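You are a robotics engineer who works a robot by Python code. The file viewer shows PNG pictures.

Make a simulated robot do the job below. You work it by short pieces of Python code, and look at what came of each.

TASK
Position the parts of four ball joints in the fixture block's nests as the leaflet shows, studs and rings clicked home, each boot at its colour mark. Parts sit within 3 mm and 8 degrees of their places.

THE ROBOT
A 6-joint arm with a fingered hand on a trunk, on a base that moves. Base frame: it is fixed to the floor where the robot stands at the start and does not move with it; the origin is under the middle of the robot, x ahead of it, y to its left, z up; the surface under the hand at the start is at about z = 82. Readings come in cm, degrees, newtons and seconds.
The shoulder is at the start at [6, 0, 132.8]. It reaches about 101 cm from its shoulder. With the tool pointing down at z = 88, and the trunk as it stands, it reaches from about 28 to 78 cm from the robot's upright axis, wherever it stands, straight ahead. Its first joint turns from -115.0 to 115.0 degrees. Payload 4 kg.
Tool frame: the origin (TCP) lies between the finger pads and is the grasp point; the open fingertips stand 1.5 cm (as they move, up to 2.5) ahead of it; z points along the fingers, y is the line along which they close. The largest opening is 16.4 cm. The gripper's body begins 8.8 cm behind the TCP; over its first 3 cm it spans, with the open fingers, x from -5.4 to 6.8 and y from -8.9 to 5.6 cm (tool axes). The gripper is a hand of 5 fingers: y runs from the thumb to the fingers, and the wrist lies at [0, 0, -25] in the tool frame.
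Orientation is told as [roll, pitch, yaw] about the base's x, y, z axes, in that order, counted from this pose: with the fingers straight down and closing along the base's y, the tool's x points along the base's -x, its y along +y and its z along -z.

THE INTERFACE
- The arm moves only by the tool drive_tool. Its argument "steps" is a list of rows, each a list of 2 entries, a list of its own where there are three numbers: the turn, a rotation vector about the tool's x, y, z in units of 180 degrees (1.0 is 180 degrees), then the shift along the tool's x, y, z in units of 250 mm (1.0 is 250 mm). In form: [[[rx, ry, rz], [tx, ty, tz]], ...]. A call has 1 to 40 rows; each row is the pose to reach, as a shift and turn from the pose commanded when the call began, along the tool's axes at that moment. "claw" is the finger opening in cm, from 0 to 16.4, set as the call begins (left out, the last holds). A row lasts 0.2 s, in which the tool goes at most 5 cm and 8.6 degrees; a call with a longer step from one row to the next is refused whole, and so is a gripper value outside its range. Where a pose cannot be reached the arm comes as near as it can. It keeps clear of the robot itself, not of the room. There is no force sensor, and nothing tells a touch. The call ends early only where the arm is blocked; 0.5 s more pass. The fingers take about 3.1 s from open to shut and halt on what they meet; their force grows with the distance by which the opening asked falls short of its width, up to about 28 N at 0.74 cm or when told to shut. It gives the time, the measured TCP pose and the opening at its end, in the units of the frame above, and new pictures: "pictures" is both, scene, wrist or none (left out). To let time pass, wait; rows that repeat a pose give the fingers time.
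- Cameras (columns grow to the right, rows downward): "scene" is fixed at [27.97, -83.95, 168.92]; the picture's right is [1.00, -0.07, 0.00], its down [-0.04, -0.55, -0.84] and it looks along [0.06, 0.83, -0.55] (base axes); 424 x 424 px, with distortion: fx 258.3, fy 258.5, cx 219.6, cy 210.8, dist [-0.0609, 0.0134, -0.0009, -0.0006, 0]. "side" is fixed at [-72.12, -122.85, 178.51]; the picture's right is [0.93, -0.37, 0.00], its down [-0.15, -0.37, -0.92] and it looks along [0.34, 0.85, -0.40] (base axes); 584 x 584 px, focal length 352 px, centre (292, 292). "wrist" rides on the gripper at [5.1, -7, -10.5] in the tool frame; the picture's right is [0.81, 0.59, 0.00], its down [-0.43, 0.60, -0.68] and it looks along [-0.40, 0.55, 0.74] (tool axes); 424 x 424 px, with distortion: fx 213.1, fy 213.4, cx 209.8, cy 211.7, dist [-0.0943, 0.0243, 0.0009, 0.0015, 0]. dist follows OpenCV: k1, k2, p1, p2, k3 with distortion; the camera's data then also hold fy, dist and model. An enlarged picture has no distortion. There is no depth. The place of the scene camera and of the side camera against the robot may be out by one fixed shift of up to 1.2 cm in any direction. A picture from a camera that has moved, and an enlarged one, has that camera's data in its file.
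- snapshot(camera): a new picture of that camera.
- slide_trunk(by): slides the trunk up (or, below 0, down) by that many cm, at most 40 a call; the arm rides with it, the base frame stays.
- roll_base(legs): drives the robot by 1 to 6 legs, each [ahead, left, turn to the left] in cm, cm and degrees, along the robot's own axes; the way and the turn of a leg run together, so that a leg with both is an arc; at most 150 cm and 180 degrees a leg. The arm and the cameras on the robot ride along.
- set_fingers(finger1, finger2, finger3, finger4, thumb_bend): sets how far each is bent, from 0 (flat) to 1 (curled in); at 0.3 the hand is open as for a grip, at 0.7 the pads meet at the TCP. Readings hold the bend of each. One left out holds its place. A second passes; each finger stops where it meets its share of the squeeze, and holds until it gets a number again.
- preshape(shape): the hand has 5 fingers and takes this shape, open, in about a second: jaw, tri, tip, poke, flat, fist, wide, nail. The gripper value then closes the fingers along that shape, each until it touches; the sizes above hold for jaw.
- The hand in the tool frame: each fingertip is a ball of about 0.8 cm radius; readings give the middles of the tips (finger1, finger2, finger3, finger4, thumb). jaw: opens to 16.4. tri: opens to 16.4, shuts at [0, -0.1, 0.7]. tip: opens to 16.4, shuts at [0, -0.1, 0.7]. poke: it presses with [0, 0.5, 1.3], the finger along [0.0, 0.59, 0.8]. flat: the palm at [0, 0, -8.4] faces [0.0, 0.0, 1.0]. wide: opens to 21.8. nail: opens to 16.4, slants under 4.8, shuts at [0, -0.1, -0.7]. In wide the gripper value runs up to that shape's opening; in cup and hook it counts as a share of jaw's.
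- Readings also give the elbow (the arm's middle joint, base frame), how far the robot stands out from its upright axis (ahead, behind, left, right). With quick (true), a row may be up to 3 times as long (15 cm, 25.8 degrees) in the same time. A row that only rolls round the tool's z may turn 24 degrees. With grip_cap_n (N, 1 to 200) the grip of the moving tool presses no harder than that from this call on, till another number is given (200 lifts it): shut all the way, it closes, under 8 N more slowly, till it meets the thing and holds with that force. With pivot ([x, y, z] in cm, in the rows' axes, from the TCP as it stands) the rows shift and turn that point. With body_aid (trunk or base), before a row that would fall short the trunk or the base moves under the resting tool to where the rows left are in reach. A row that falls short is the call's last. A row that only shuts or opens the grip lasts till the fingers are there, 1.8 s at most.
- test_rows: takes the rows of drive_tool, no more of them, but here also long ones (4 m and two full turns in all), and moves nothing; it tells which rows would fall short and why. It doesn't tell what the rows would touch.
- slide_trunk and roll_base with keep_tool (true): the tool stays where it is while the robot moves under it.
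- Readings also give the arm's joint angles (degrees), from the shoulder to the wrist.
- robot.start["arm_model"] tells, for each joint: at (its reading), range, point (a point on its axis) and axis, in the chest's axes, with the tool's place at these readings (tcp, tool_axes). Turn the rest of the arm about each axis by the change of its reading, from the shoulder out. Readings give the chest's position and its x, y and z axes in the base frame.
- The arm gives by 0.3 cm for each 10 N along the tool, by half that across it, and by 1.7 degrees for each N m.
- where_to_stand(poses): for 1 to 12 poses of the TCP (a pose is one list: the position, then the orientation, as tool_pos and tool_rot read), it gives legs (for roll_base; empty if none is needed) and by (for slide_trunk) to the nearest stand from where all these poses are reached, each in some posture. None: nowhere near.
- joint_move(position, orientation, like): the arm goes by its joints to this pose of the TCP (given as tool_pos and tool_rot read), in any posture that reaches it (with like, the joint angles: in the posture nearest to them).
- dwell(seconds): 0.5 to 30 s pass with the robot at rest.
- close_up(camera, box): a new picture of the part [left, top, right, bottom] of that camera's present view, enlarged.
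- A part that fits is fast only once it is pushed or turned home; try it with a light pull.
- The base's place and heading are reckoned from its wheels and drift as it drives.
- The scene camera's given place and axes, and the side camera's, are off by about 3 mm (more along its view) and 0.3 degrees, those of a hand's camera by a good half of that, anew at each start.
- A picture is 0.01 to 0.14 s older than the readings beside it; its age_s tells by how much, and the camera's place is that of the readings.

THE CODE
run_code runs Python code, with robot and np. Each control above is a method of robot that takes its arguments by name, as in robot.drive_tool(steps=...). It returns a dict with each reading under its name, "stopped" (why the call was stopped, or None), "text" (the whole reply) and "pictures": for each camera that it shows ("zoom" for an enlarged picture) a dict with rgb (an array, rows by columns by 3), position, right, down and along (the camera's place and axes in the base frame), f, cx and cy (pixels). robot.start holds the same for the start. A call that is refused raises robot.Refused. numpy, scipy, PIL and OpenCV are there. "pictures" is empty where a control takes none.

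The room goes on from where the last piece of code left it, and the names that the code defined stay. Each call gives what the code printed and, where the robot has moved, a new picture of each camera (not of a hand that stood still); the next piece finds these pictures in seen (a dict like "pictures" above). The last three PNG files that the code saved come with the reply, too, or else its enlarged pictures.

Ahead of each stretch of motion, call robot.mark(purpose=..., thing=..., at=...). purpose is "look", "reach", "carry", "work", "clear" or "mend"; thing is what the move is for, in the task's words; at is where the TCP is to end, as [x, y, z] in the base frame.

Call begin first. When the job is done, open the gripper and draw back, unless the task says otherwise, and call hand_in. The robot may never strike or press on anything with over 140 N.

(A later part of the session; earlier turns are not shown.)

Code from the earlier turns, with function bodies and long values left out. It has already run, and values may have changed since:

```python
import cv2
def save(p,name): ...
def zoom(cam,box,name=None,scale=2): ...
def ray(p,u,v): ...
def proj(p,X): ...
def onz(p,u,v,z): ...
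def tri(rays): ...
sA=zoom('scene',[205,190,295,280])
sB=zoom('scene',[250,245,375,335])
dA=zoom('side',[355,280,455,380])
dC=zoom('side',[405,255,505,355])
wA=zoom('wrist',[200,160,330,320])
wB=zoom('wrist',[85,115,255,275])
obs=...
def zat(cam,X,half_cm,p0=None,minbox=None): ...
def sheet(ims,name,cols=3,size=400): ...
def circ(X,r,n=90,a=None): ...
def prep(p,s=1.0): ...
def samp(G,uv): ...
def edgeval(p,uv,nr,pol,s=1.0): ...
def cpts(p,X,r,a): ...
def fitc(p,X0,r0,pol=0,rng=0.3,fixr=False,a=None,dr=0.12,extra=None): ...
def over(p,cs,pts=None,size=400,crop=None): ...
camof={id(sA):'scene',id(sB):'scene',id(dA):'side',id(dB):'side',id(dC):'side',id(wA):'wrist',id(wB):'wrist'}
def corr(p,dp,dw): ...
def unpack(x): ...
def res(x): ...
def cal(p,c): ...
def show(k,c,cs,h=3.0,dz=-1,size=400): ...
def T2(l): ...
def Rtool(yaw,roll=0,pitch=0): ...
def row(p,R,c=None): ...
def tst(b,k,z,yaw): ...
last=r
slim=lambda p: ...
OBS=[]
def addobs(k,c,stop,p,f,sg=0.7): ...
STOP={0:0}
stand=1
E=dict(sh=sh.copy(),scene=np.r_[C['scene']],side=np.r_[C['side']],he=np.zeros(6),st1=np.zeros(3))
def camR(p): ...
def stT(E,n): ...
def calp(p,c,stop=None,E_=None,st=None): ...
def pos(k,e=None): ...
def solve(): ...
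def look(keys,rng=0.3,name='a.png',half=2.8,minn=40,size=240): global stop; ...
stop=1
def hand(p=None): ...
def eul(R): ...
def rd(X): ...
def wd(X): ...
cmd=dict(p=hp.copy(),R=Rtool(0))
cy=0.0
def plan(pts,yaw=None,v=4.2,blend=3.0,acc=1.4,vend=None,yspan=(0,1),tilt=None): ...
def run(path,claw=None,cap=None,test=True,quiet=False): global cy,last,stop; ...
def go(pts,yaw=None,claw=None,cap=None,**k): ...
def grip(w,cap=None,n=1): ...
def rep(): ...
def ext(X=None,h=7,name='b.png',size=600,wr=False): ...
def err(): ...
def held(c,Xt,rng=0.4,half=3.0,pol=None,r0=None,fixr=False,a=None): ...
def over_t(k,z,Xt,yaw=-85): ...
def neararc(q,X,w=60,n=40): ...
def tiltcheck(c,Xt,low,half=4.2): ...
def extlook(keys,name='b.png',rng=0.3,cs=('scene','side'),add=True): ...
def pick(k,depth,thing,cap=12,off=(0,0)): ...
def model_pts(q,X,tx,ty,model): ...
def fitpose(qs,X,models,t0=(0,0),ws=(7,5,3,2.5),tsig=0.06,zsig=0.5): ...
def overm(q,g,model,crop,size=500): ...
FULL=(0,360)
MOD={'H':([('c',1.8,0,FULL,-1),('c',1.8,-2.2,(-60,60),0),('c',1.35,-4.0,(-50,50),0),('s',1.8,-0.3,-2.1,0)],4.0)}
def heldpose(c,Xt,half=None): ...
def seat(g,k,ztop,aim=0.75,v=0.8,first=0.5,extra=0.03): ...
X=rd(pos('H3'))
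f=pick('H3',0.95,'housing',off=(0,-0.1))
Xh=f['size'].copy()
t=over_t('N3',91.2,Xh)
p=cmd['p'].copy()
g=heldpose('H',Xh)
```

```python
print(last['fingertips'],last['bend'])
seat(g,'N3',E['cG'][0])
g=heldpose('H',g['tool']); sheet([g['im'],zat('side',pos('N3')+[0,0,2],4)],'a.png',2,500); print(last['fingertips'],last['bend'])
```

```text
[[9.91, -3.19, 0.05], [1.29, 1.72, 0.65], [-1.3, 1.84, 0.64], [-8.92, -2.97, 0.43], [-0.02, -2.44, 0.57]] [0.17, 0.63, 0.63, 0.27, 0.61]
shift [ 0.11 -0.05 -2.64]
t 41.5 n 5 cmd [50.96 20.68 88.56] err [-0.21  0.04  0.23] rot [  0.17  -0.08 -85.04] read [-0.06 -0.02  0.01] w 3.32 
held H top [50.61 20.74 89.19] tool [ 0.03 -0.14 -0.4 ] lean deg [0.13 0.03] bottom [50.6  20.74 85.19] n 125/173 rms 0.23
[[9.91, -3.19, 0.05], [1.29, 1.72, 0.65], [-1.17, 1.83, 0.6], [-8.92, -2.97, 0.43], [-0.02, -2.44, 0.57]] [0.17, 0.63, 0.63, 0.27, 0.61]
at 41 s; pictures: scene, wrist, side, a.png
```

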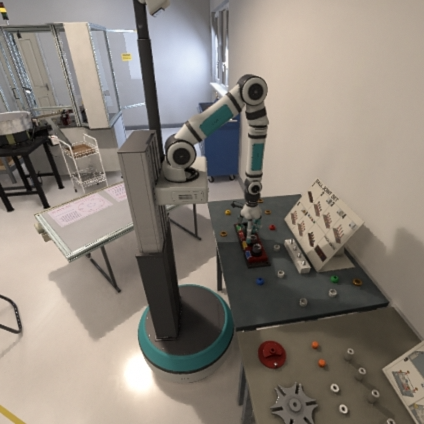

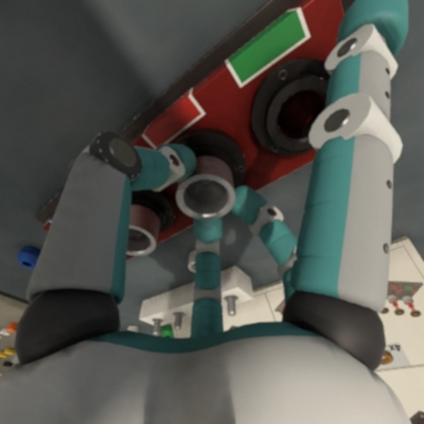

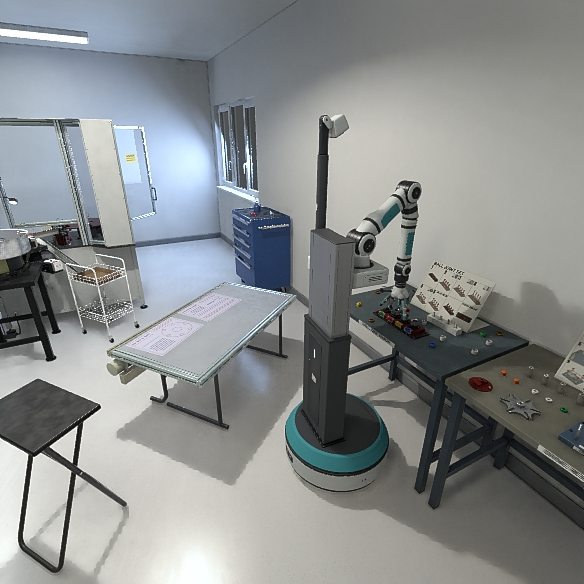

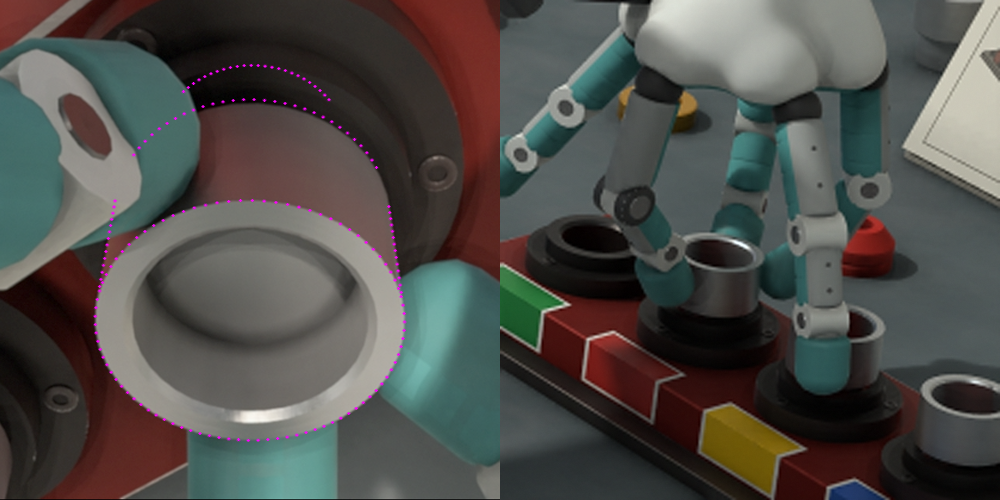

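```python
BL=np.array([73.82,36.0,82.78]); BR=np.array([77.58,-5.83,82.74]); TLp=np.array([89.0,37.66,108.4])
eu=(BR-BL)/np.linalg.norm(BR-BL); ev=TLp-BL; ev-=eu*(ev@eu); LV=np.linalg.norm(ev); ev/=LV; en=np.cross(eu,ev); LU=np.linalg.norm(BR-BL); BLs=BL-0.35*eu
def dleaf(X):
    d=X-BLs; u=d@eu; v=d@ev; n=d@en
    return np.sqrt(np.maximum(np.maximum(-u,u-LU-.5),0)**2+np.maximum(np.maximum(-v,v-LV),0)**2+np.maximum(abs(n+0.2)-0.3,0)**2)
def handballs(w):
    B=[]
    def chain(a,pts):
        for (r0,z0,s0),(r1,z1,s1) in zip(pts[:-1],pts[1:]):
            for t in np.linspace(0,1,5): r=r0+(r1-r0)*t; B.append([r*np.cos(a),r*np.sin(a),z0+(z1-z0)*t,s0+(s1-s0)*t])
    rt=w/2+0.8
    for a in (54,126,-90): chain(np.radians(a),[(4.3,-10,1.6),(4.6,-8.6,1.2),(6.4+(rt-3.7)*.5,-3.9,1.3),(rt+1.3,-1,1.1),(rt,0.6,1.05)])
    for a in (-18,198):
        chain(np.radians(a),[(4.3,-10,1.6),(4.6,-8.6,1.2),(8.3,-4.9,1.3),(11.8,-1,1.05)]); chain(np.radians(a),[(4.6,-8.6,1.2),(7.5,-4.3,1.3),(9.3,0.4,1.05)])
    for z,s in [(-12,4.5),(-15,4),(-20,5),(-25,6.3),(-29,5.5)]: B.append([0,0,z,s])
    B.append([5.4,-7.4,-11.3,2.0]); return np.array(B)
def clear_leaf(p,yaw,w):
    B=handballs(w); X=wd(p)+B[:,:3]@Rtool(yaw).T; return (dleaf(X)-B[:,3]).min()
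X=rd(pos('H4'))
for yaw in range(-210,-100,10): print(yaw,[round(clear_leaf([X[0],X[1],z],yaw,5.2),2) for z in (85.8,87,88.5,90,92,95)])
```

```text
-210 [np.float64(1.33), np.float64(1.14), np.float64(1.05), np.float64(0.59), np.float64(-0.0), np.float64(-0.57)]
-200 [np.float64(1.71), np.float64(1.42), np.float64(1.19), np.float64(1.12), np.float64(0.57), np.float64(-0.28)]
-190 [np.float64(1.75), np.float64(1.75), np.float64(1.55), np.float64(1.38), np.float64(1.21), np.float64(0.42)]
-180 [np.float64(1.08), np.float64(0.97), np.float64(0.96), np.float64(1.11), np.float64(1.59), np.float64(1.19)]
-170 [np.float64(0.9), np.float64(0.54), np.float64(0.33), np.float64(0.32), np.float64(0.65), np.float64(1.55)]
-160 [np.float64(1.11), np.float64(0.7), np.float64(0.19), np.float64(-0.14), np.float64(-0.13), np.float64(0.73)]
-150 [np.float64(1.19), np.float64(1.02), np.float64(0.54), np.float64(0.07), np.float64(-0.46), np.float64(-0.08)]
-140 [np.float64(1.28), np.float64(1.12), np.float64(0.97), np.float64(0.51), np.float64(-0.07), np.float64(-0.57)]
-130 [np.float64(1.62), np.float64(1.34), np.float64(1.15), np.float64(1.02), np.float64(0.48), np.float64(-0.41)]
-120 [np.float64(0.34), np.float64(0.34), np.float64(0.5), np.float64(0.97), np.float64(1.07), np.float64(0.29)]
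-110 [np.float64(-0.64), np.float64(-0.61), np.float64(-0.87), np.float64(-0.48), np.float64(0.52), np.float64(1.05)]
at 41 s; pictures: none, as the robot has not moved
```

```python
robot.mark(purpose='clear',thing='housing',at=(cmd['p']+[0,0,5]).tolist())
r=grip(5.4); print(r['fingertips'])
X=rd(pos('H4')); p=cmd['p'].copy()
path=plan([[p[0],p[1],95],[X[0]-5,X[1]+5,94],[X[0]+.15,X[1]+2.5,90.3],[X[0]+.2,X[1]+.1,89.0]],-130,yspan=(0.1,0.75))
cl=[round(float(clear_leaf(q,y,5.4)),1) for q,y in path]; print(cl); assert min(cl)>0.9
robot.mark(purpose='reach',thing='housing',at=[X[0],X[1],85.8])
r=run(path); print(r['fingertips'])
look(['H4'],rng=0.3); solve()
E['pG3']=E['pN3'].copy(); extlook(['G2','G3'],add=False)
ext(wd(cmd['p'])+[0,0,5],h=16,name='c.png')
```

```text
t 43.2 n 1 cmd [50.96 20.68 88.56] err [-0.13 -0.07  0.12] rot [  0.2   -0.1  -85.07] read [-0.1  -0.03 -0.04] w 5.46 
[[10.88, -3.56, -0.7], [2.09, 2.79, 0.69], [-2.0, 2.85, 0.71], [-11.15, -3.62, -1.02], [0.02, -3.47, 0.6]]
[20.7, 21.6, 22.3, 19.7, 16.8, 14.0, 11.2, 8.6, 6.5, 5.7, 5.1, 4.7, 3.6, 2.8, 1.9, 1.2]
t 47.5 n 16 cmd [83.35 44.7  89.  ] err [-0.44 -0.11  0.18] rot [  -0.02   -0.06 -130.1 ] read [-0.15 -0.01  0.03] w 5.46 
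[[11.04, -3.59, -0.85], [2.11, 2.9, 0.7], [-2.0, 2.85, 0.71], [-11.16, -3.73, -1.13], [0.02, -3.47, 0.6]]
H4 d [-0.1  -0.09] r 1.803 n 90 
G2 scene d [-0.03  0.09] r 1.817 n 88 
G2 side d [-0.    0.08] r 1.798 n 86 
G3 scene d [-0.   -0.02] r 1.814 n 87 
G3 side d [ 0.03 -0.01] r 1.805 n 86
at 48 s; pictures: scene, wrist, side, a.png, b.png, c.png
```

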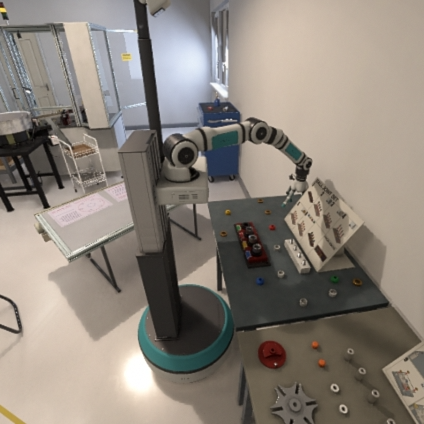

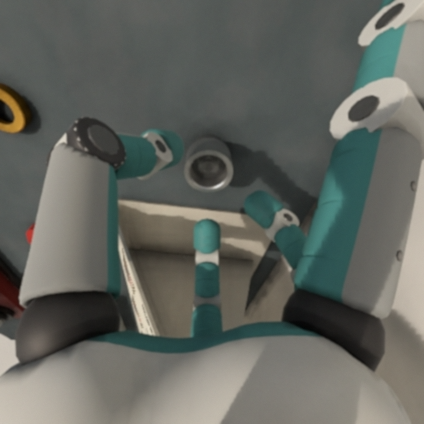

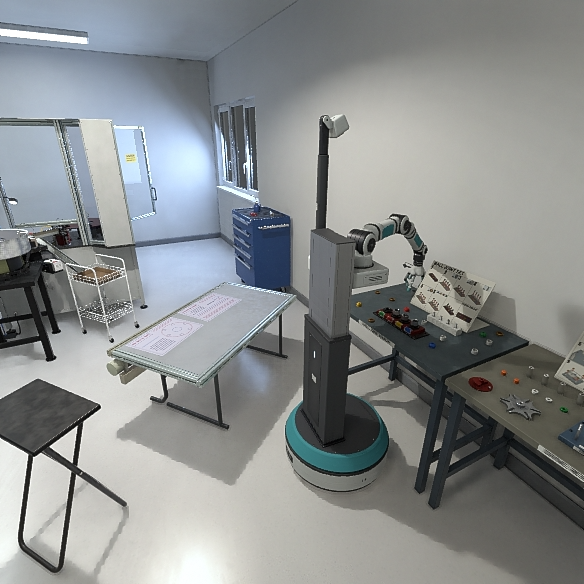

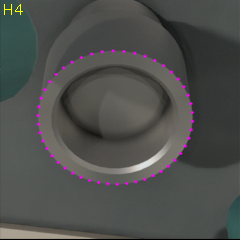

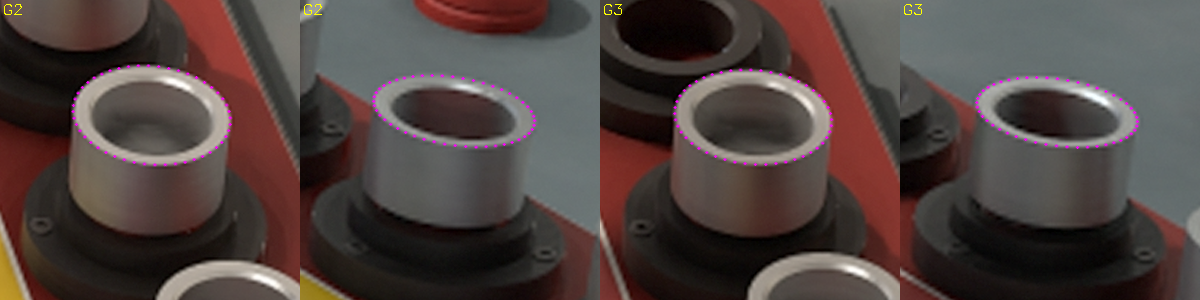

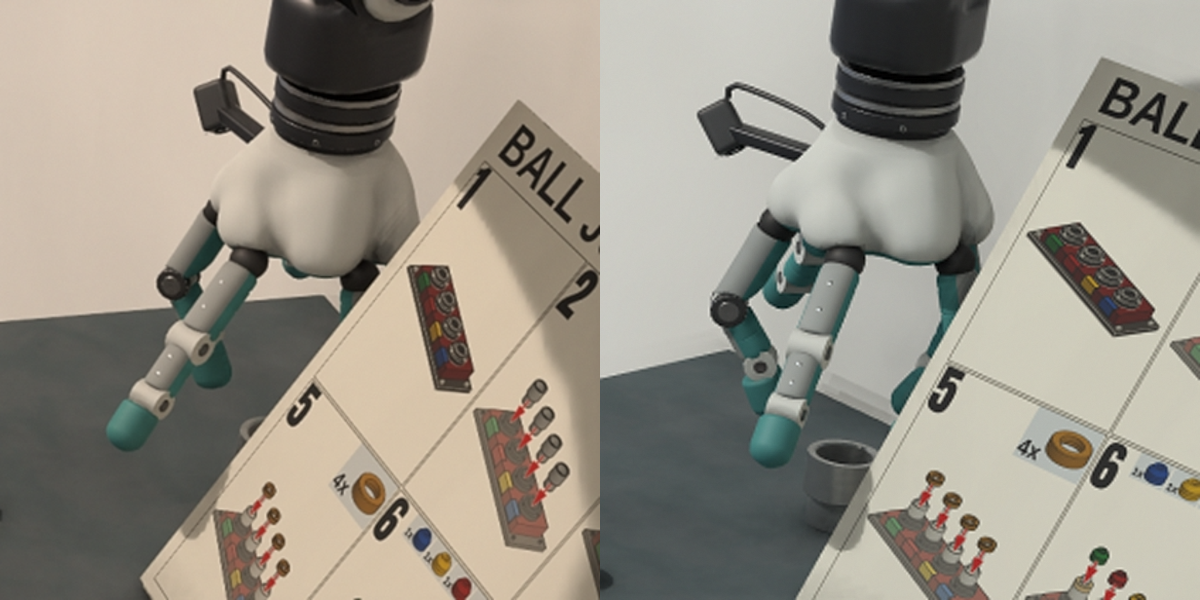

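```python
f=pick('H4',0.95,'housing',off=(0,-0.1)); Xh=f['size'].copy()
assert 2.8<last['width']<3.9 and f['n']>50
t=over_t('N4',91.2,Xh); p=cmd['p'].copy()
path=plan([p+[0,0.2,2.5],p+[-4,4.5,7],[t[0],t[1],94.5],t],-85,yspan=(0.25,0.85))
cl=[round(float(clear_leaf(q+err(),y,3.6)),1) for q,y in path]; print(cl); assert min(cl)>0.9
robot.mark(purpose='carry',thing='housing',at=over_t('N4',88.8,Xh).tolist())
run(path)
E['pG3']=E['pN3'].copy()
look(['N4','G3','Br'],rng=0.3,minn=30); solve()
g=heldpose('H',Xh); print(rd(pos('N4')))
sheet([g['im'],zat('side',pos('N4')+[0,0,2],4)],'b.png',2,500)
```

```text
t 48.6 n 4 cmd [83.6  44.63 85.72] err [-0.28  0.03  0.03] rot [  -0.1    -0.17 -130.05] read [-0.02 -0.12  0.13] w 5.46 
t 50.1 n 1 cmd [83.6  44.63 85.72] err [-0.24  0.04 -0.  ] rot [  -0.05   -0.12 -130.05] read [-0.03 -0.12  0.13] w 3.27 
[[11.04, -3.59, -0.85], [1.18, 1.67, 0.72], [-1.31, 1.8, 0.69], [-11.2, -3.69, -0.95], [-0.02, -2.78, 0.65]]
held H at z guess [-0.12 -0.44 -0.51] by size [-0.17 -0.39 -0.43] r 1.785 n 88 rms 0.22
[1.6, 2.0, 3.0, 4.1, 4.7, 6.4, 8.2, 10.6, 13.5, 16.8, 20.3, 22.9, 22.5, 22.0]
t 54.1 n 14 cmd [50.38 27.91 91.2 ] err [-0.16 -0.27  0.17] rot [ -0.09  -0.05 -84.98] read [0.05 0.01 0.14] w 2.99 
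N4 d [-0.16 -0.05] r 2.087 n 45 
G3 d [-0.15 -0.05] r 1.798 n 56 
Br d [-0.38 -0.35] r 0.664 n 11 REJ
held H top [49.85 27.38 91.76] tool [-0.23 -0.39 -0.39] lean deg [-0.3  -2.51] bottom [49.87 27.55 87.77] n 131/173 rms 0.25
[49.99 27.7  86.81]
at 54 s; pictures: scene, wrist, side, a.png, b.png
```

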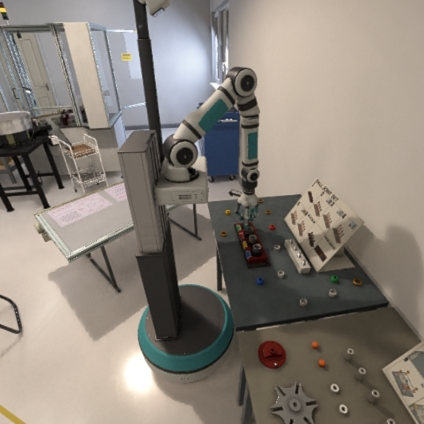

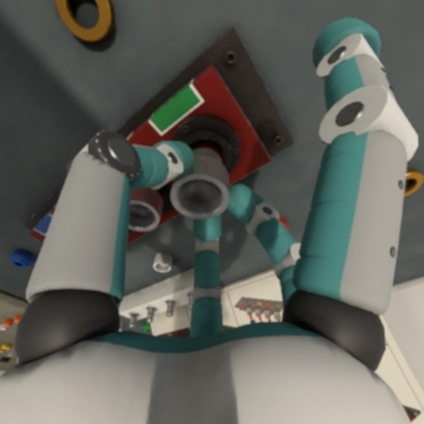

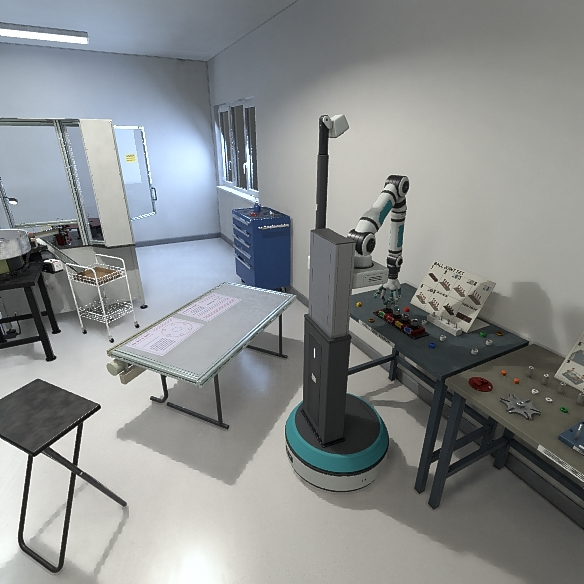

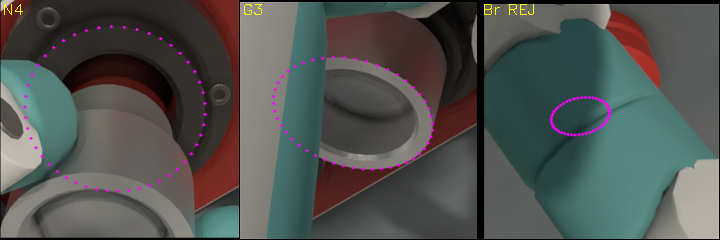

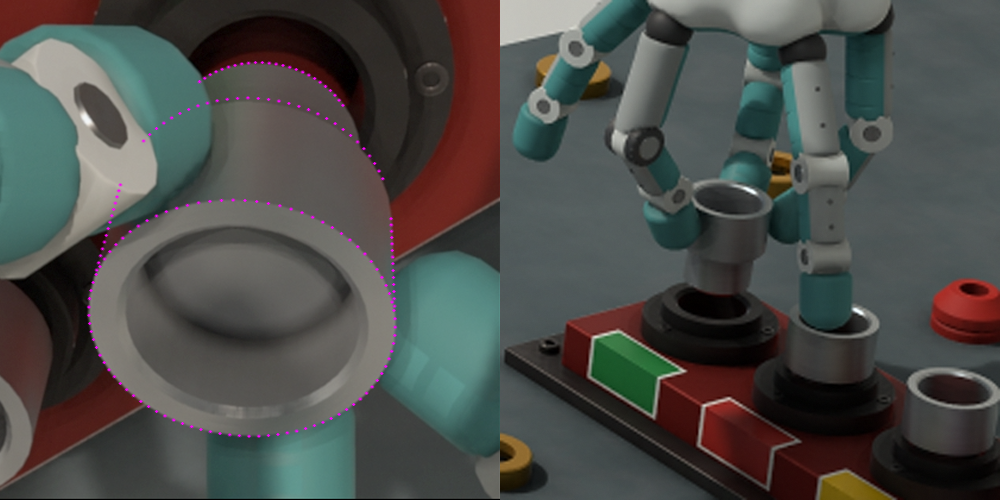

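```python
import inspect
src=inspect.getsource(solve) if False else None
def here(k):
    """the place of k in the frame of this stop's own camera reading"""
    p0=robot.snapshot(camera='wrist')['pictures']['wrist']; STOP.setdefault(stop,stand)
    a=calp(p0,'wrist',stop); b=calp(p0,'wrist',None,st=0); X=pos(k) if isinstance(k,str) else k
    return b['position']+camR(b)@np.linalg.solve(camR(a),X-a['position'])
print(here('N4'),rd(pos('N4')),E['n%d'%stop],[(o['k'],o['res']) for o in OBS if o['s']==stop])
print({k:E[k] for k in E if k[0]=='n'})
def seat(g,k,dz,aim=0.75,v=0.8,first=0.5,extra=0.03):
    A=g['X']*(1-aim)+g['bot']*aim; T=here(k); d=np.r_[T[:2]-A[:2],T[2]+dz-g['X'][2]-extra]; p=cmd['p'].copy(); print('shift',d)
    go([p+[d[0],d[1],-first],p+d],v=v,blend=0.3)
seat(g,'N4',2.4)
g=heldpose('H',g['tool']); sheet([g['im'],zat('side',pos('N4')+[0,0,2],4)],'a.png',2,500); print(last['fingertips'],last['bend'])
```

```text
[49.89 27.66 86.76] [49.99 27.7  86.81] [ 0.09  0.04  0.04  0.01 -0.03  0.01] [('N4', array([0.48, 0.4 , 0.28])), ('G3', array([-0.  ,  0.02,  0.26]))]
{'n0': array([-0.  ,  0.  , -0.  ,  0.  ,  0.01, -0.03]), 'n1': array([-0.04,  0.04,  0.01,  0.02, -0.01, -0.  ]), 'n2': array([ 0.03, -0.03,  0.06, -0.01, -0.02,  0.  ]), 'n5': array([-0.05, -0.02,  0.02, -0.01,  0.01, -0.  ]), 'n8': array([-0.01, -0.02, -0.04, -0.  ,  0.01, -0.01]), 'n11': array([-0.05,  0.02, -0.  ,  0.  ,  0.01,  0.01]), 'n14': array([-0.05, -0.02, -0.06,  0.01,  0.03, -0.02]), 'n17': array([ 0.04, -0.06, -0.01, -0.02, -0.01,  0.  ]), 'n20': array([ 0.04,  0.04, -0.02,  0.01, -0.01,  0.01]), 'n23': array([ 0.09,  0.04,  0.04,  0.01, -0.03,  0.01])}
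shift [ 0.02  0.15 -2.63]
t 55.6 n 5 cmd [50.41 28.06 88.57] err [-0.02 -0.05  0.15] rot [ -0.06  -0.06 -84.98] read [-0.29  0.07 -0.01] w 3.04 
held H top [49.99 27.68 89.12] tool [-0.3  -0.42 -0.4 ] lean deg [-0.68  1.03] bottom [50.04 27.6  85.12] n 122/173 rms 0.51
[[8.85, -2.88, 0.55], [1.03, 1.51, 0.58], [-1.33, 1.58, 0.66], [-8.85, -2.96, 0.5], [0.06, -2.72, 0.69]] [0.27, 0.65, 0.63, 0.27, 0.61]
at 56 s; pictures: scene, wrist, side, a.png
```

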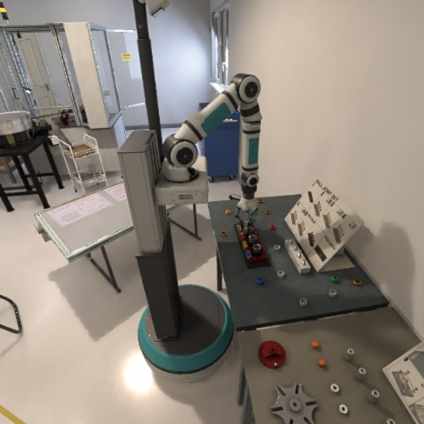

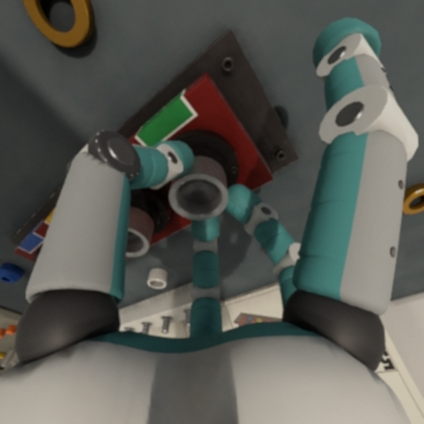

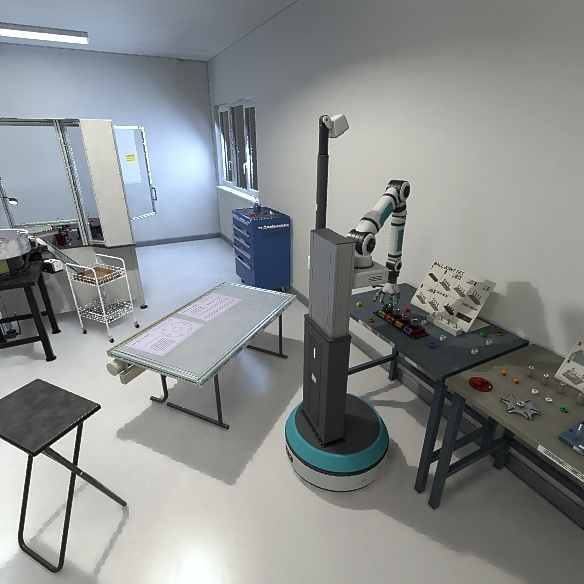

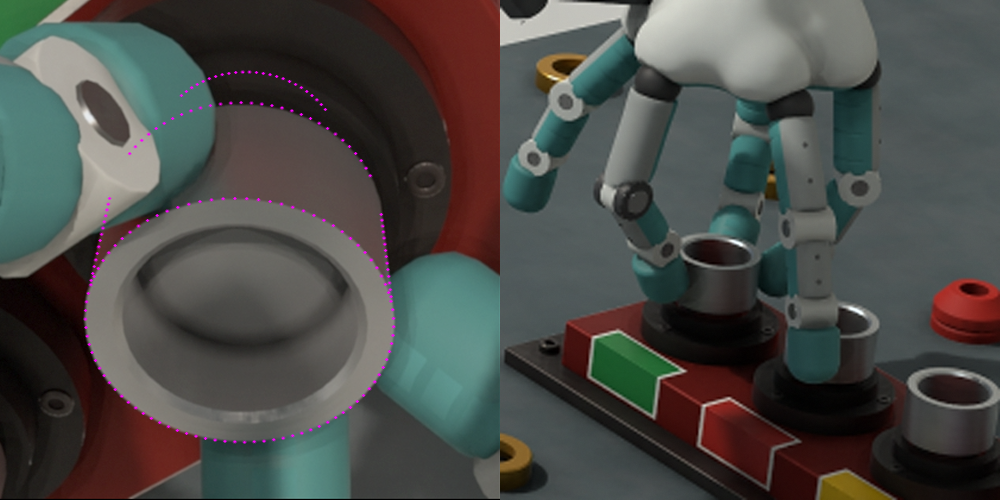

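```python
E['pG4']=E['pN4'].copy(); E['pG1']=E['pN1'].copy(); E['pG2']=E['pN2'].copy(); E['pG3']=E['pN3'].copy()
fc=np.mean([E['pN%d'%i] for i in (1,2,3,4)],0); fd=E['pN4']-E['pN1']; fd/=np.linalg.norm(fd); fn=np.array([fd[1],-fd[0]])
rc=np.mean([E['pT%d'%i] for i in (1,2,3,4)],0); rdv=E['pT4']-E['pT1']; rdv/=np.linalg.norm(rdv)
def loc(X): d=X[:2]-fc; return np.array([d@fn,d@fd,X[2]])
for nm,l in {'plate_a':obs['plate_a'],'plate_b':obs['plate_b'],'block_a':[(sA,411,652),(dA,680,612),(wA,392,200)],'block_b':[(dA,822,569),(wA,245,293)],'rack_a':[(sB,335,273),(dC,603,882),(wB,440,553)],'rack_b':[(sB,398,266),(dC,669,864),(wB,382,590)],'rack_c':[(sB,229,86),(dC,262,702),(wB,678,723)]}.items():
    X,e=tri([ray(calp(p,camof[id(p)],0),u/2,v/2) for p,u,v in l]); print(nm,X,e,loc(X),loc(X)-loc(np.r_[rc,0]))
```

```text
plate_a [46.74 -0.61 82.84] [0.02, 0.02, 0.04] [ -5.43 -16.97  82.84] [-24.43  -2.95  82.84]
plate_b [57.58  0.32 82.89] [0.06, 0.06, 0.01] [  5.45 -17.02  82.89] [-13.55  -3.    82.89]
block_a [47.52  1.85 85.23] [0.24, 0.06, 0.3] [ -4.43 -14.59  85.23] [-23.43  -0.57  85.23]
block_b [56.07  2.59 85.25] [0.01, 0.01] [  4.16 -14.63  85.25] [-14.84  -0.61  85.25]
rack_a [69.29 -5.61 85.7 ] [0.06, 0.14, 0.19] [ 16.57 -23.99  85.7 ] [-2.42 -9.97 85.7 ]
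rack_b [73.9  -5.11 85.43] [0.03, 0.05, 0.06] [ 21.21 -23.91  85.43] [ 2.22 -9.9  85.43]
rack_c [67.69 14.3  85.52] [0.03, 0.01, 0.03] [16.79 -4.02 85.52] [-2.2  10.   85.52]
at 56 s; pictures: none, as the robot has not moved
```

```python
ZT=82.25
OB={}  # name -> list of (x,y,r,z0,z1)
SZ={'S':1.35,'R':1.8,'B':1.65,'T':0.6}
for k in [k[1:] for k in E if k[0]=='p' and k[1] in 'SRBT']: OB[k]=[(*E['p'+k],SZ[k[0]],ZT,pos(k)[2])]
for i in (1,2,3,4): OB['N%d'%i]=[(*E['pN%d'%i],2.9,85,86.1),(*E['pN%d'%i],2.1,85,86.8)]; OB['G%d'%i]=[(*E['pN%d'%i],1.8,86,89.2)]
def dbox(X,c,d,hl,hw,zt):
    v=X[:,:2]-c; return np.sqrt(np.maximum(abs(v@d)-hl,0)**2+np.maximum(abs(v@[d[1],-d[0]])-hw,0)**2+np.maximum(X[:,2]-zt,0)**2)
def clearance(p,yaw,w,skip=(),load=None):
    B=handballs(w)
    if load: B=np.r_[B,[[0,0,load[1]-load[0]*0.6,load[0]]]]
    X=wd(p)+B[:,:3]@Rtool(yaw).T; D={'leaf':dleaf(X),'plate':dbox(X,fc,fd,17,5.45,82.85),'block':dbox(X,fc,fd,14.6,4.3,85.23),'rack':dbox(X,rc,rdv,10,2.25,85.55)}
    for k,l in OB.items():
        D[k]=np.min([np.hypot(np.maximum(np.hypot(X[:,0]-x,X[:,1]-y)-r,0),np.maximum(X[:,2]-z1,0)) for x,y,r,z0,z1 in l],0)
    return min((round(float((d-B[:,3]).min()),1),k) for k,d in D.items() if k not in skip)
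def chk(path,w,skip=(),load=None,lim=0.4):
    pts=[(cmd['p'],cy)]+path; c=[]
    for (a,ya),(b,yb) in zip(pts[:-1],pts[1:]): c+=[clearance(a+(b-a)*t,ya+(yb-ya)*t,w,skip,load) for t in (.33,.66,1)]
    print('least clearance',min(c),'at',c.index(min(c))//3,'of',len(path)); assert min(c)[0]>=lim; return path
for k,z,w in [('S4',84.2,4.4),('S3',84.2,4.4),('S2',84.2,4.4),('S1',84.2,4.4)]:
    X=rd(pos(k)); print(k,[(y,*clearance([X[0],X[1],z],y,w,[k])) for y in range(-135,-44,10)])
```

```text
S4 [(-135, -1.1, 'G1'), (-125, -1.1, 'block'), (-115, -1.1, 'block'), (-105, -0.6, 'rack'), (-95, -0.4, 'rack'), (-85, 0.0, 'rack'), (-75, -0.3, 'rack'), (-65, -0.8, 'block'), (-55, -1.1, 'block'), (-45, -1.1, 'block')]
S3 [(-135, -0.7, 'Bb'), (-125, 0.8, 'Bb'), (-115, 2.4, 'Bb'), (-105, 1.8, 'plate'), (-95, 0.4, 'plate'), (-85, -1.1, 'block'), (-75, -1.1, 'block'), (-65, -1.1, 'block'), (-55, -0.1, 'plate'), (-45, 0.8, 'plate')]
S2 [(-135, -1.1, 'Bg'), (-125, -0.6, 'Bg'), (-115, -0.0, 'leaf'), (-105, -0.6, 'leaf'), (-95, 1.1, 'leaf'), (-85, 1.0, 'rack'), (-75, 1.7, 'Bg'), (-65, 1.6, 'Bg'), (-55, 1.7, 'Bg'), (-45, 2.1, 'Bg')]
S1 [(-135, 4.4, 'rack'), (-125, 3.5, 'rack'), (-115, 3.7, 'rack'), (-105, 3.6, 'S3'), (-95, 2.5, 'S3'), (-85, 2.4, 'S3'), (-75, 3.5, 'S3'), (-65, 5.2, 'S3'), (-55, 5.1, 'Bb'), (-45, 5.7, 'Bb')]
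at 56 s; pictures: none, as the robot has not moved
```

```python
hp,hR=hand(); B=handballs(3.4); X=wd(hp)+B[:,:3]@hR.T; ims=[]
for c in ['scene','side']:
    q=calp(zat(c,wd(hp)+[0,0,4],9),c); M=wd(hp)+[0,0,4]; im=over(q,[],size=700,crop=(M,9)); W=18*q['f']/((M-q['position'])@q['along']); k=700/W; c0=proj(q,M)-W/2
    for i in [j for j in range(60) if j%5==4]:
        u=(proj(q,X[i])-c0)*k; cv2.circle(im,(int(u[0]),int(u[1])),int(B[i,3]*700/18),(255,0,255),1)
    ims.append(im)
sheet(ims,'a.png',2,700)
```

```text
at 56 s; pictures: a.png
```

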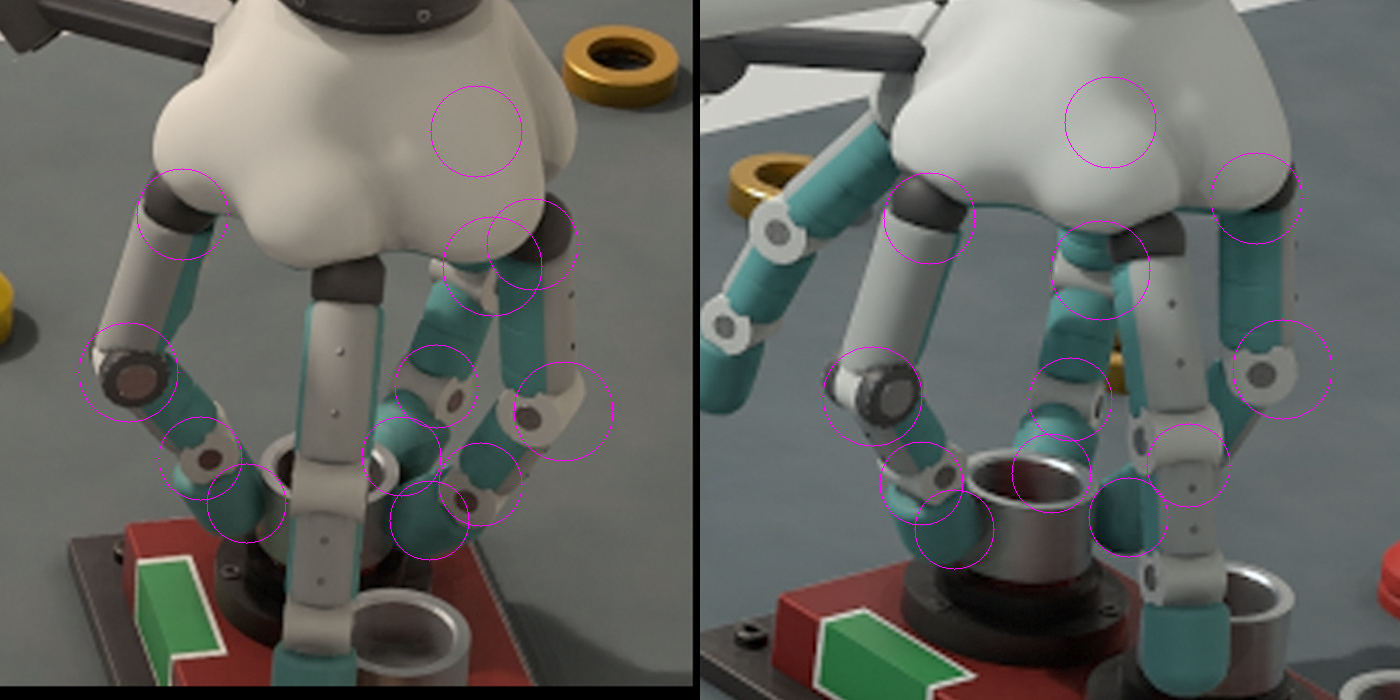

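```python
def handballs(w):
    B=[]
    def chain(a,pts):
        for (r0,z0,s0),(r1,z1,s1) in zip(pts[:-1],pts[1:]):
            for t in np.linspace(0,1,5): r=r0+(r1-r0)*t; B.append([r*np.cos(a),r*np.sin(a),z0+(z1-z0)*t,s0+(s1-s0)*t])
    rt=w/2+0.8
    for a in (54,126,-90): chain(np.radians(a),[(4.3,-10,1.6),(4.6,-8.6,1.1),(5.45+(rt-2.5)*.55,-3.8,1.1),(rt+1.2,-1,1.0),(rt,0.6,1.0)])
    for a in (-18,198):
        chain(np.radians(a),[(4.3,-10,1.6),(4.6,-8.6,1.1),(8.3,-4.9,1.1),(11.8,-1,1.05)]); chain(np.radians(a),[(4.6,-8.6,1.1),(7.6,-4.3,1.1),(9.3,0.55,1.05)])
    for z,s in [(-12,4.5),(-15,4),(-20,5),(-25,6.3),(-29,5.5)]: B.append([0,0,z,s])
    B.append([5.4,-7.4,-11.3,2.0]); return np.array(B)
def release(thing,w):
    robot.mark(purpose='clear',thing=thing,at=(cmd['p']+[0,0,4]).tolist()); return grip(w)
def approach(k,thing,zh,yaw,w,zc=94.0,skip=(),claw=None,yspan=(0.15,0.9),zend=None):
    X=rd(pos(k)); p=cmd['p'].copy(); X[:2]+=[0.15,0.05]
    path=chk(plan([[p[0],p[1],zc],[X[0],X[1],max(zc-1,zh+3)],[X[0],X[1],zh]],yaw,yspan=yspan),w,skip)
    robot.mark(purpose='reach',thing=thing,at=[X[0],X[1],zend or zh-3.3]); return run(path,claw)
release('housing',5.3)
approach('S4','seat',87.6,-85,5.3,zc=93.5,skip=['G4','N4'])
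look(['S4','T2','T3','T4','T1'],rng=0.2); solve()
extlook(['G4'],add=False)
print(clearance(rd(pos('S4'))+[0,0,0.17],-85,4.0,['S4']))
```

```text
t 57.3 n 1 cmd [50.41 28.06 88.57] err [0.13 0.02 0.03] rot [ -0.16   0.02 -85.02] read [-0.28  0.08  0.03] w 5.33 
least clearance (-0.2, 'G3') at 0 of 10
Traceback (most recent call last):
  File "code36", line 20, in <module>
    approach('S4','seat',87.6,-85,5.3,zc=93.5,skip=['G4','N4'])
    ~~~~~~~~^^^^^^^^^^^^^^^^^^^^^^^^^^^^^^^^^^^^^^^^^^^^^^^^^^^
  File "code36", line 17, in approach
    path=chk(plan([[p[0],p[1],zc],[X[0],X[1],max(zc-1,zh+3)],[X[0],X[1],zh]],yaw,yspan=yspan),w,skip)
  File "code34", line 19, in chk
    print('least clearance',min(c),'at',c.index(min(c))//3,'of',len(path)); assert min(c)[0]>=lim; return path
                                                                                   ^^^^^^^^^^^^^^
AssertionError
at 57 s; pictures: scene, wrist, side
```

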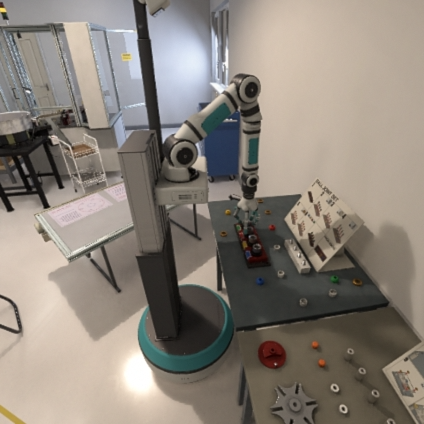

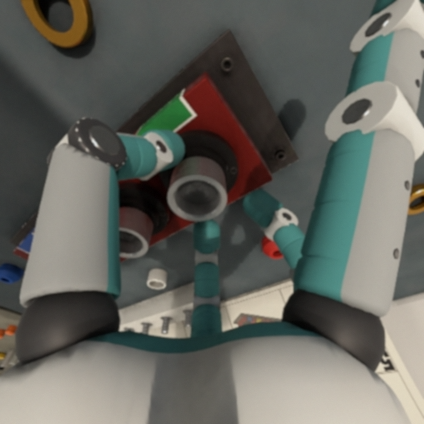

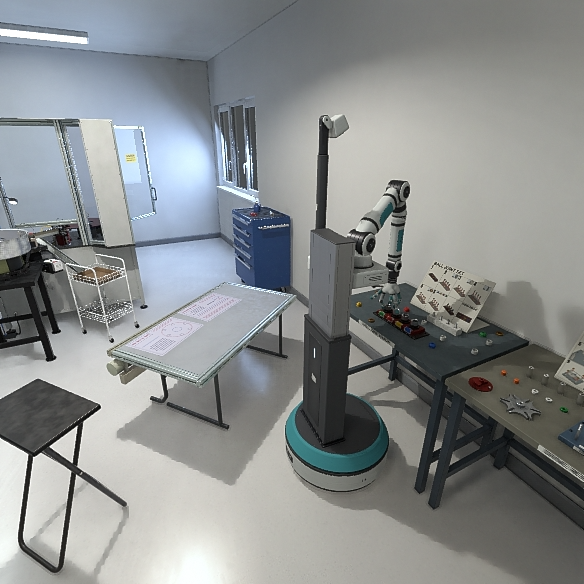

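```python
_hb=handballs
def clearance(p,yaw,w,skip=(),load=None,sag=None):
    B=_hb(w); sag=bool(load) if sag is None else sag
    if not sag: B=np.delete(B,list(range(75,85))+list(range(100,110)),0)
    if load: B=np.r_[B,[[0,0,load[1]-load[0]*0.6,load[0]]]]
    X=wd(p)+B[:,:3]@Rtool(yaw).T; D={'leaf':dleaf(X),'plate':dbox(X,fc,fd,17,5.45,82.85),'block':dbox(X,fc,fd,14.6,4.3,85.23),'rack':dbox(X,rc,rdv,10,2.25,85.55)}
    for k,l in OB.items():
        D[k]=np.min([np.hypot(np.maximum(np.hypot(X[:,0]-x,X[:,1]-y)-r,0),np.maximum(X[:,2]-z1,0)) for x,y,r,z0,z1 in l],0)
    return min((round(float((d-B[:,3]).min()),1),k) for k,d in D.items() if k not in skip)
print(_hb(4)[[74,75,84,85,99,100,109,110]], last['fingertips'])
approach('S4','seat',87.6,-85,5.3,zc=93.5,skip=['G4','N4'])
look(['S4','T2','T3','T4','T1'],rng=0.2); solve()
extlook(['G4'],add=False)
print(clearance(rd(pos('S4'))+[0,0,0.17],-85,4.0,['S4'],sag=True))
```

```text
[[ 11.22  -3.65  -1.     1.05]
 [  4.37  -1.42  -8.6    1.1 ]
 [  8.84  -2.87   0.55   1.05]
 [ -4.09  -1.33 -10.     1.6 ]
 [-11.22  -3.65  -1.     1.05]
 [ -4.37  -1.42  -8.6    1.1 ]
 [ -8.84  -2.87   0.55   1.05]
 [  0.     0.   -12.     4.5 ]] [[10.85, -3.5, -0.74], [2.0, 2.78, 0.74], [-2.11, 2.82, 0.6], [-11.24, -3.61, -0.96], [0.0, -3.55, 0.79]]
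least clearance (1.5, 'rack') at 9 of 10
t 59.6 n 10 cmd [63.45 11.66 87.6 ] err [-0.11 -0.15  0.16] rot [ -0.23   0.08 -85.02] read [-0.07  0.15 -0.18] w 5.26 
S4 d [-0.08 -0.1 ] r 1.040 n 77 
T2 d [ 0.03 -0.24] r 0.500 n 78 
T3 d [-0.12 -0.56] r 1.077 n 10 REJ
T4 d [ 0.   -0.12] r 0.497 n 80 
T1 d [-0.26  0.08] r 0.588 n 50 REJ
G4 scene d [0.28 0.13] r 1.850 n 12 REJ
G4 side d [0.46 0.45] r 1.847 n 19 REJ
(0.4, 'rack')
at 60 s; pictures: scene, wrist, side, a.png, b.png
```

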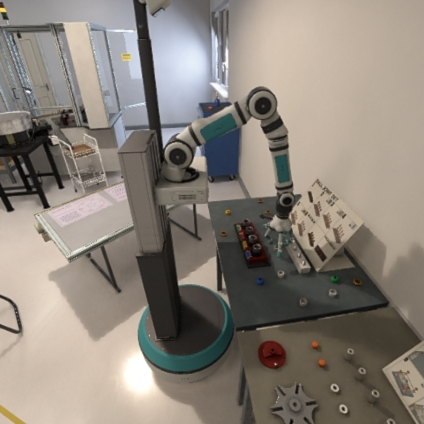

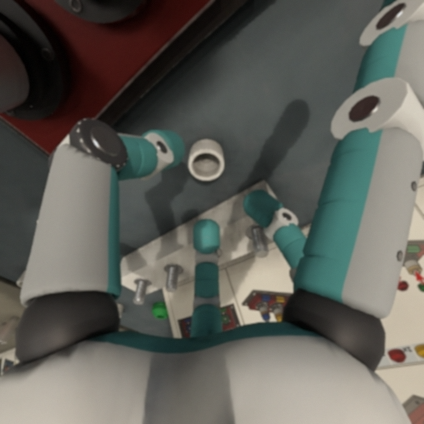

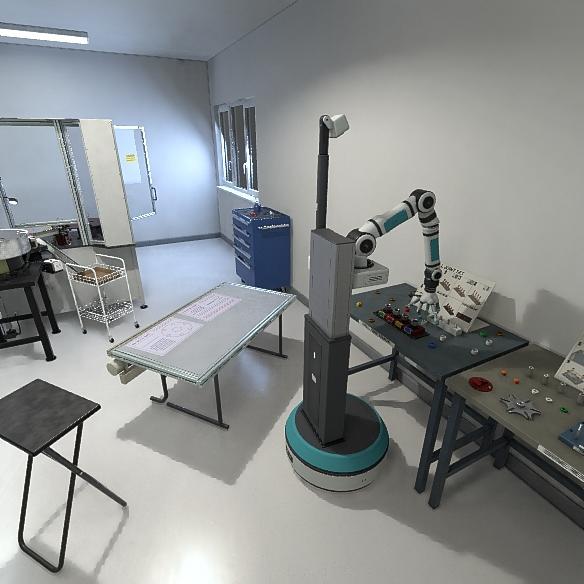

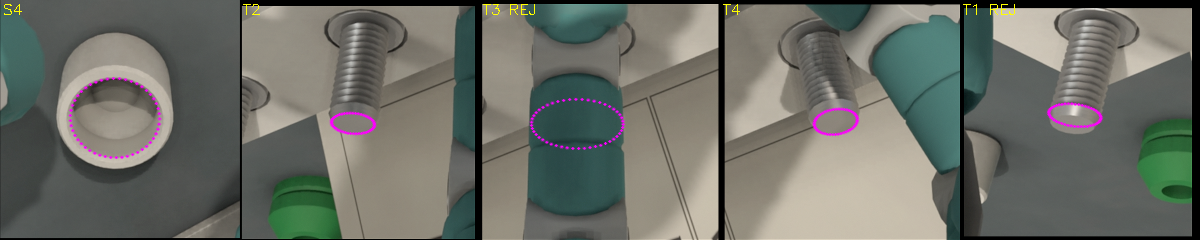

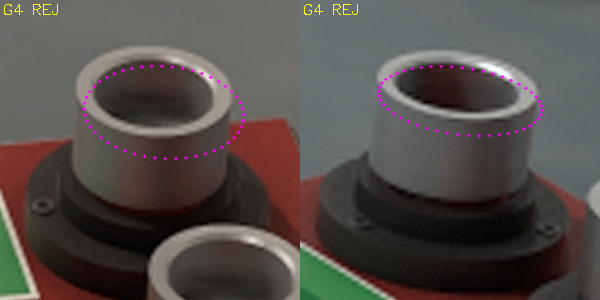

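```python
rep(); print([(k,E[k]) for k in E if k[:2] in('pG','pN')])
OBS[:]=[o for o in OBS if o['k'][0]!='G']
E['cG']=np.array([E['cN'][0]+2.4,1.8])
for i in (1,2,3,4): E['pG%d'%i]=E['pN%d'%i].copy()
extlook(['G1','G2','G3','G4'],add=True); solve(); rep(); print([(k,E[k]) for k in E if k[:2] in('pG','pN')])
```

```text
{'sh': array([0.48, 0.12, 0.17]), 'scene': array([ 0.03,  0.25, -0.07,  0.01,  0.13,  0.22]), 'side': array([ 0.09, -0.22,  0.11, -0.03, -0.15, -0.17]), 'he': array([ 0.24,  0.14,  0.14, -0.15, -0.04,  0.2 ]), 'st1': array([-0.33, -0.47, -0.01]), 'cH': array([86.24,  1.8 ]), 'cS': array([84.07,  1.03]), 'cR': array([83.2 ,  1.06]), 'cB': array([84.16,  0.62]), 'cN': array([86.82,  2.1 ]), 'cT': array([88.08,  0.49]), 'cG': array([88.55,  1.9 ])}
n [ 0.08  0.05 -0.04  0.03 -0.01  0.  ] []
[('pN1', array([51.55,  6.33])), ('pN2', array([50.92, 13.29])), ('pN3', array([50.29, 20.26])), ('pN4', array([49.65, 27.23])), ('pG1', array([51.56,  6.33])), ('pG2', array([51.29, 12.67])), ('pG3', array([50.67, 19.63])), ('pG4', array([49.65, 27.23]))]
G1 scene d [ 0.01 -0.02] r 1.810 n 87 
G1 side d [ 0.01 -0.04] r 1.793 n 65 
G2 scene d [-0.05  0.04] r 1.815 n 87 
G2 side d [-0.03  0.03] r 1.802 n 89 
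G3 scene d [-0.   -0.03] r 1.814 n 87 
G3 side d [ 0.02 -0.03] r 1.807 n 88 
G4 scene d [-0.    0.05] r 1.801 n 90 
G4 side d [0.01 0.06] r 1.803 n 83 
{'sh': array([0.48, 0.12, 0.17]), 'scene': array([ 0.03,  0.25, -0.07,  0.01,  0.13,  0.22]), 'side': array([ 0.09, -0.22,  0.12, -0.03, -0.14, -0.17]), 'he': array([ 0.24,  0.14,  0.14, -0.15, -0.04,  0.2 ]), 'st1': array([-0.33, -0.47, -0.01]), 'cH': array([86.25,  1.8 ]), 'cS': array([84.07,  1.03]), 'cR': array([83.2 ,  1.06]), 'cB': array([84.16,  0.62]), 'cN': array([86.83,  2.1 ]), 'cT': array([88.08,  0.49]), 'cG': array([89.24,  1.81])}
n [ 0.08  0.05 -0.04  0.03 -0.01  0.  ] []
[('pN1', array([51.55,  6.33])), ('pN2', array([50.92, 13.29])), ('pN3', array([50.29, 20.26])), ('pN4', array([49.65, 27.23])), ('pG1', array([51.55,  6.29])), ('pG2', array([50.87, 13.3 ])), ('pG3', array([50.28, 20.21])), ('pG4', array([49.64, 27.26]))]
at 60 s; pictures: b.png
```

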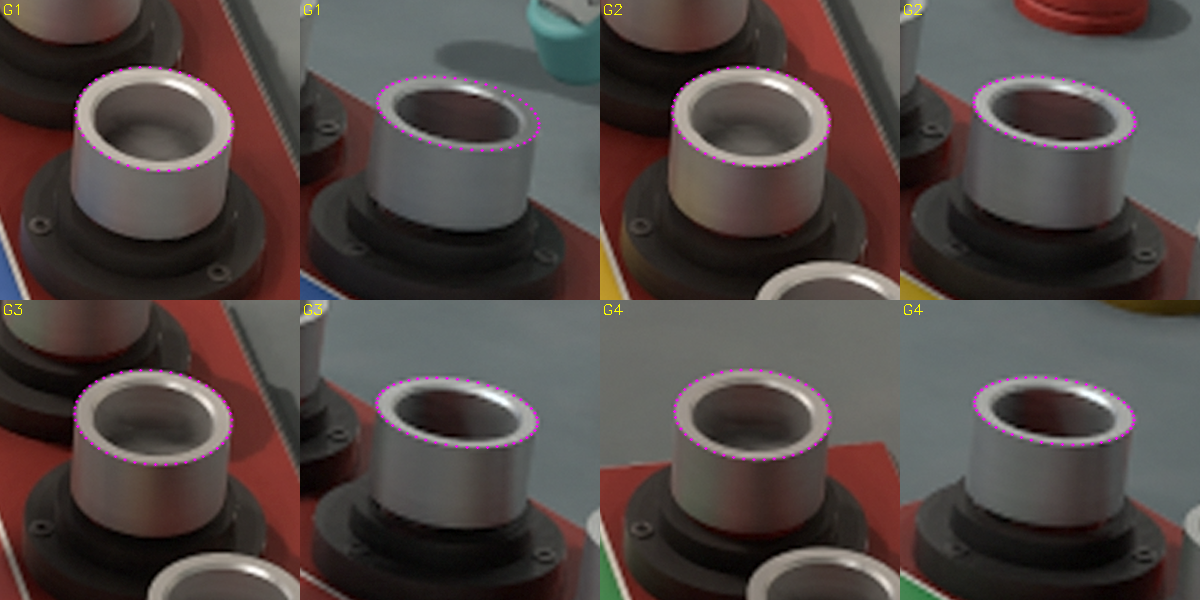

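```python
def pick(k,depth,thing,w,cap=12,off=(0,0)):
    X=here(k); hp,hR=hand(); tgt=cmd['p']+X+[0,0,-depth+0.64]-hp-Rtool(cy)@np.array([off[0],off[1],0])
    robot.mark(purpose='reach',thing=thing,at=tgt.tolist())
    h=cmd['p'][2]-tgt[2]
    go([tgt+[0,0,h*0.55],tgt],v=2.2,claw=w)
    r=grip(0,cap=cap); print(r['fingertips']); OB.pop(k,None)
    hp,hR=hand(); return hR.T@(rd(pos(k))-hp)
MOD['S']=([('c',1.03,0,FULL,1),('c',1.33,-0.05,(95,265),-1),('c',1.30,-1.78,(-55,55),0),('s',1.33,-0.3,-1.6,0)],1.8)
Xt=pick('S4',0.5,'seat',4.0,cap=10,off=(0,-0.1)); print(Xt)
g=heldpose('S',Xt); sheet([g['im']]+[zat(c,pos('S4'),5) for c in ('scene','side')],'a.png',3,500)
```

```text
t 60.9 n 4 cmd [63.4  11.7  84.09] err [-0.13 -0.16  0.04] rot [ -0.17   0.02 -85.11] read [-0.13  0.04  0.16] w 4.01 
t 62.6 n 1 cmd [63.4  11.7  84.09] err [-0.11 -0.01  0.02] rot [ -0.07   0.   -85.08] read [-0.22 -0.12  0.01] w 2.18 
[[10.21, -3.32, -0.15], [1.1, 1.45, 0.66], [-1.18, 1.61, 0.67], [-9.96, -3.25, -0.03], [-0.02, -1.88, 0.73]]
[-0.09 -0.02  0.04]
held S top [63.11 11.68 84.15] tool [ 0.   -0.18 -0.04] lean deg [-0.86  0.59] bottom [63.14 11.66 82.35] n 112/187 rms 0.30
at 63 s; pictures: scene, wrist, side, a.png
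```

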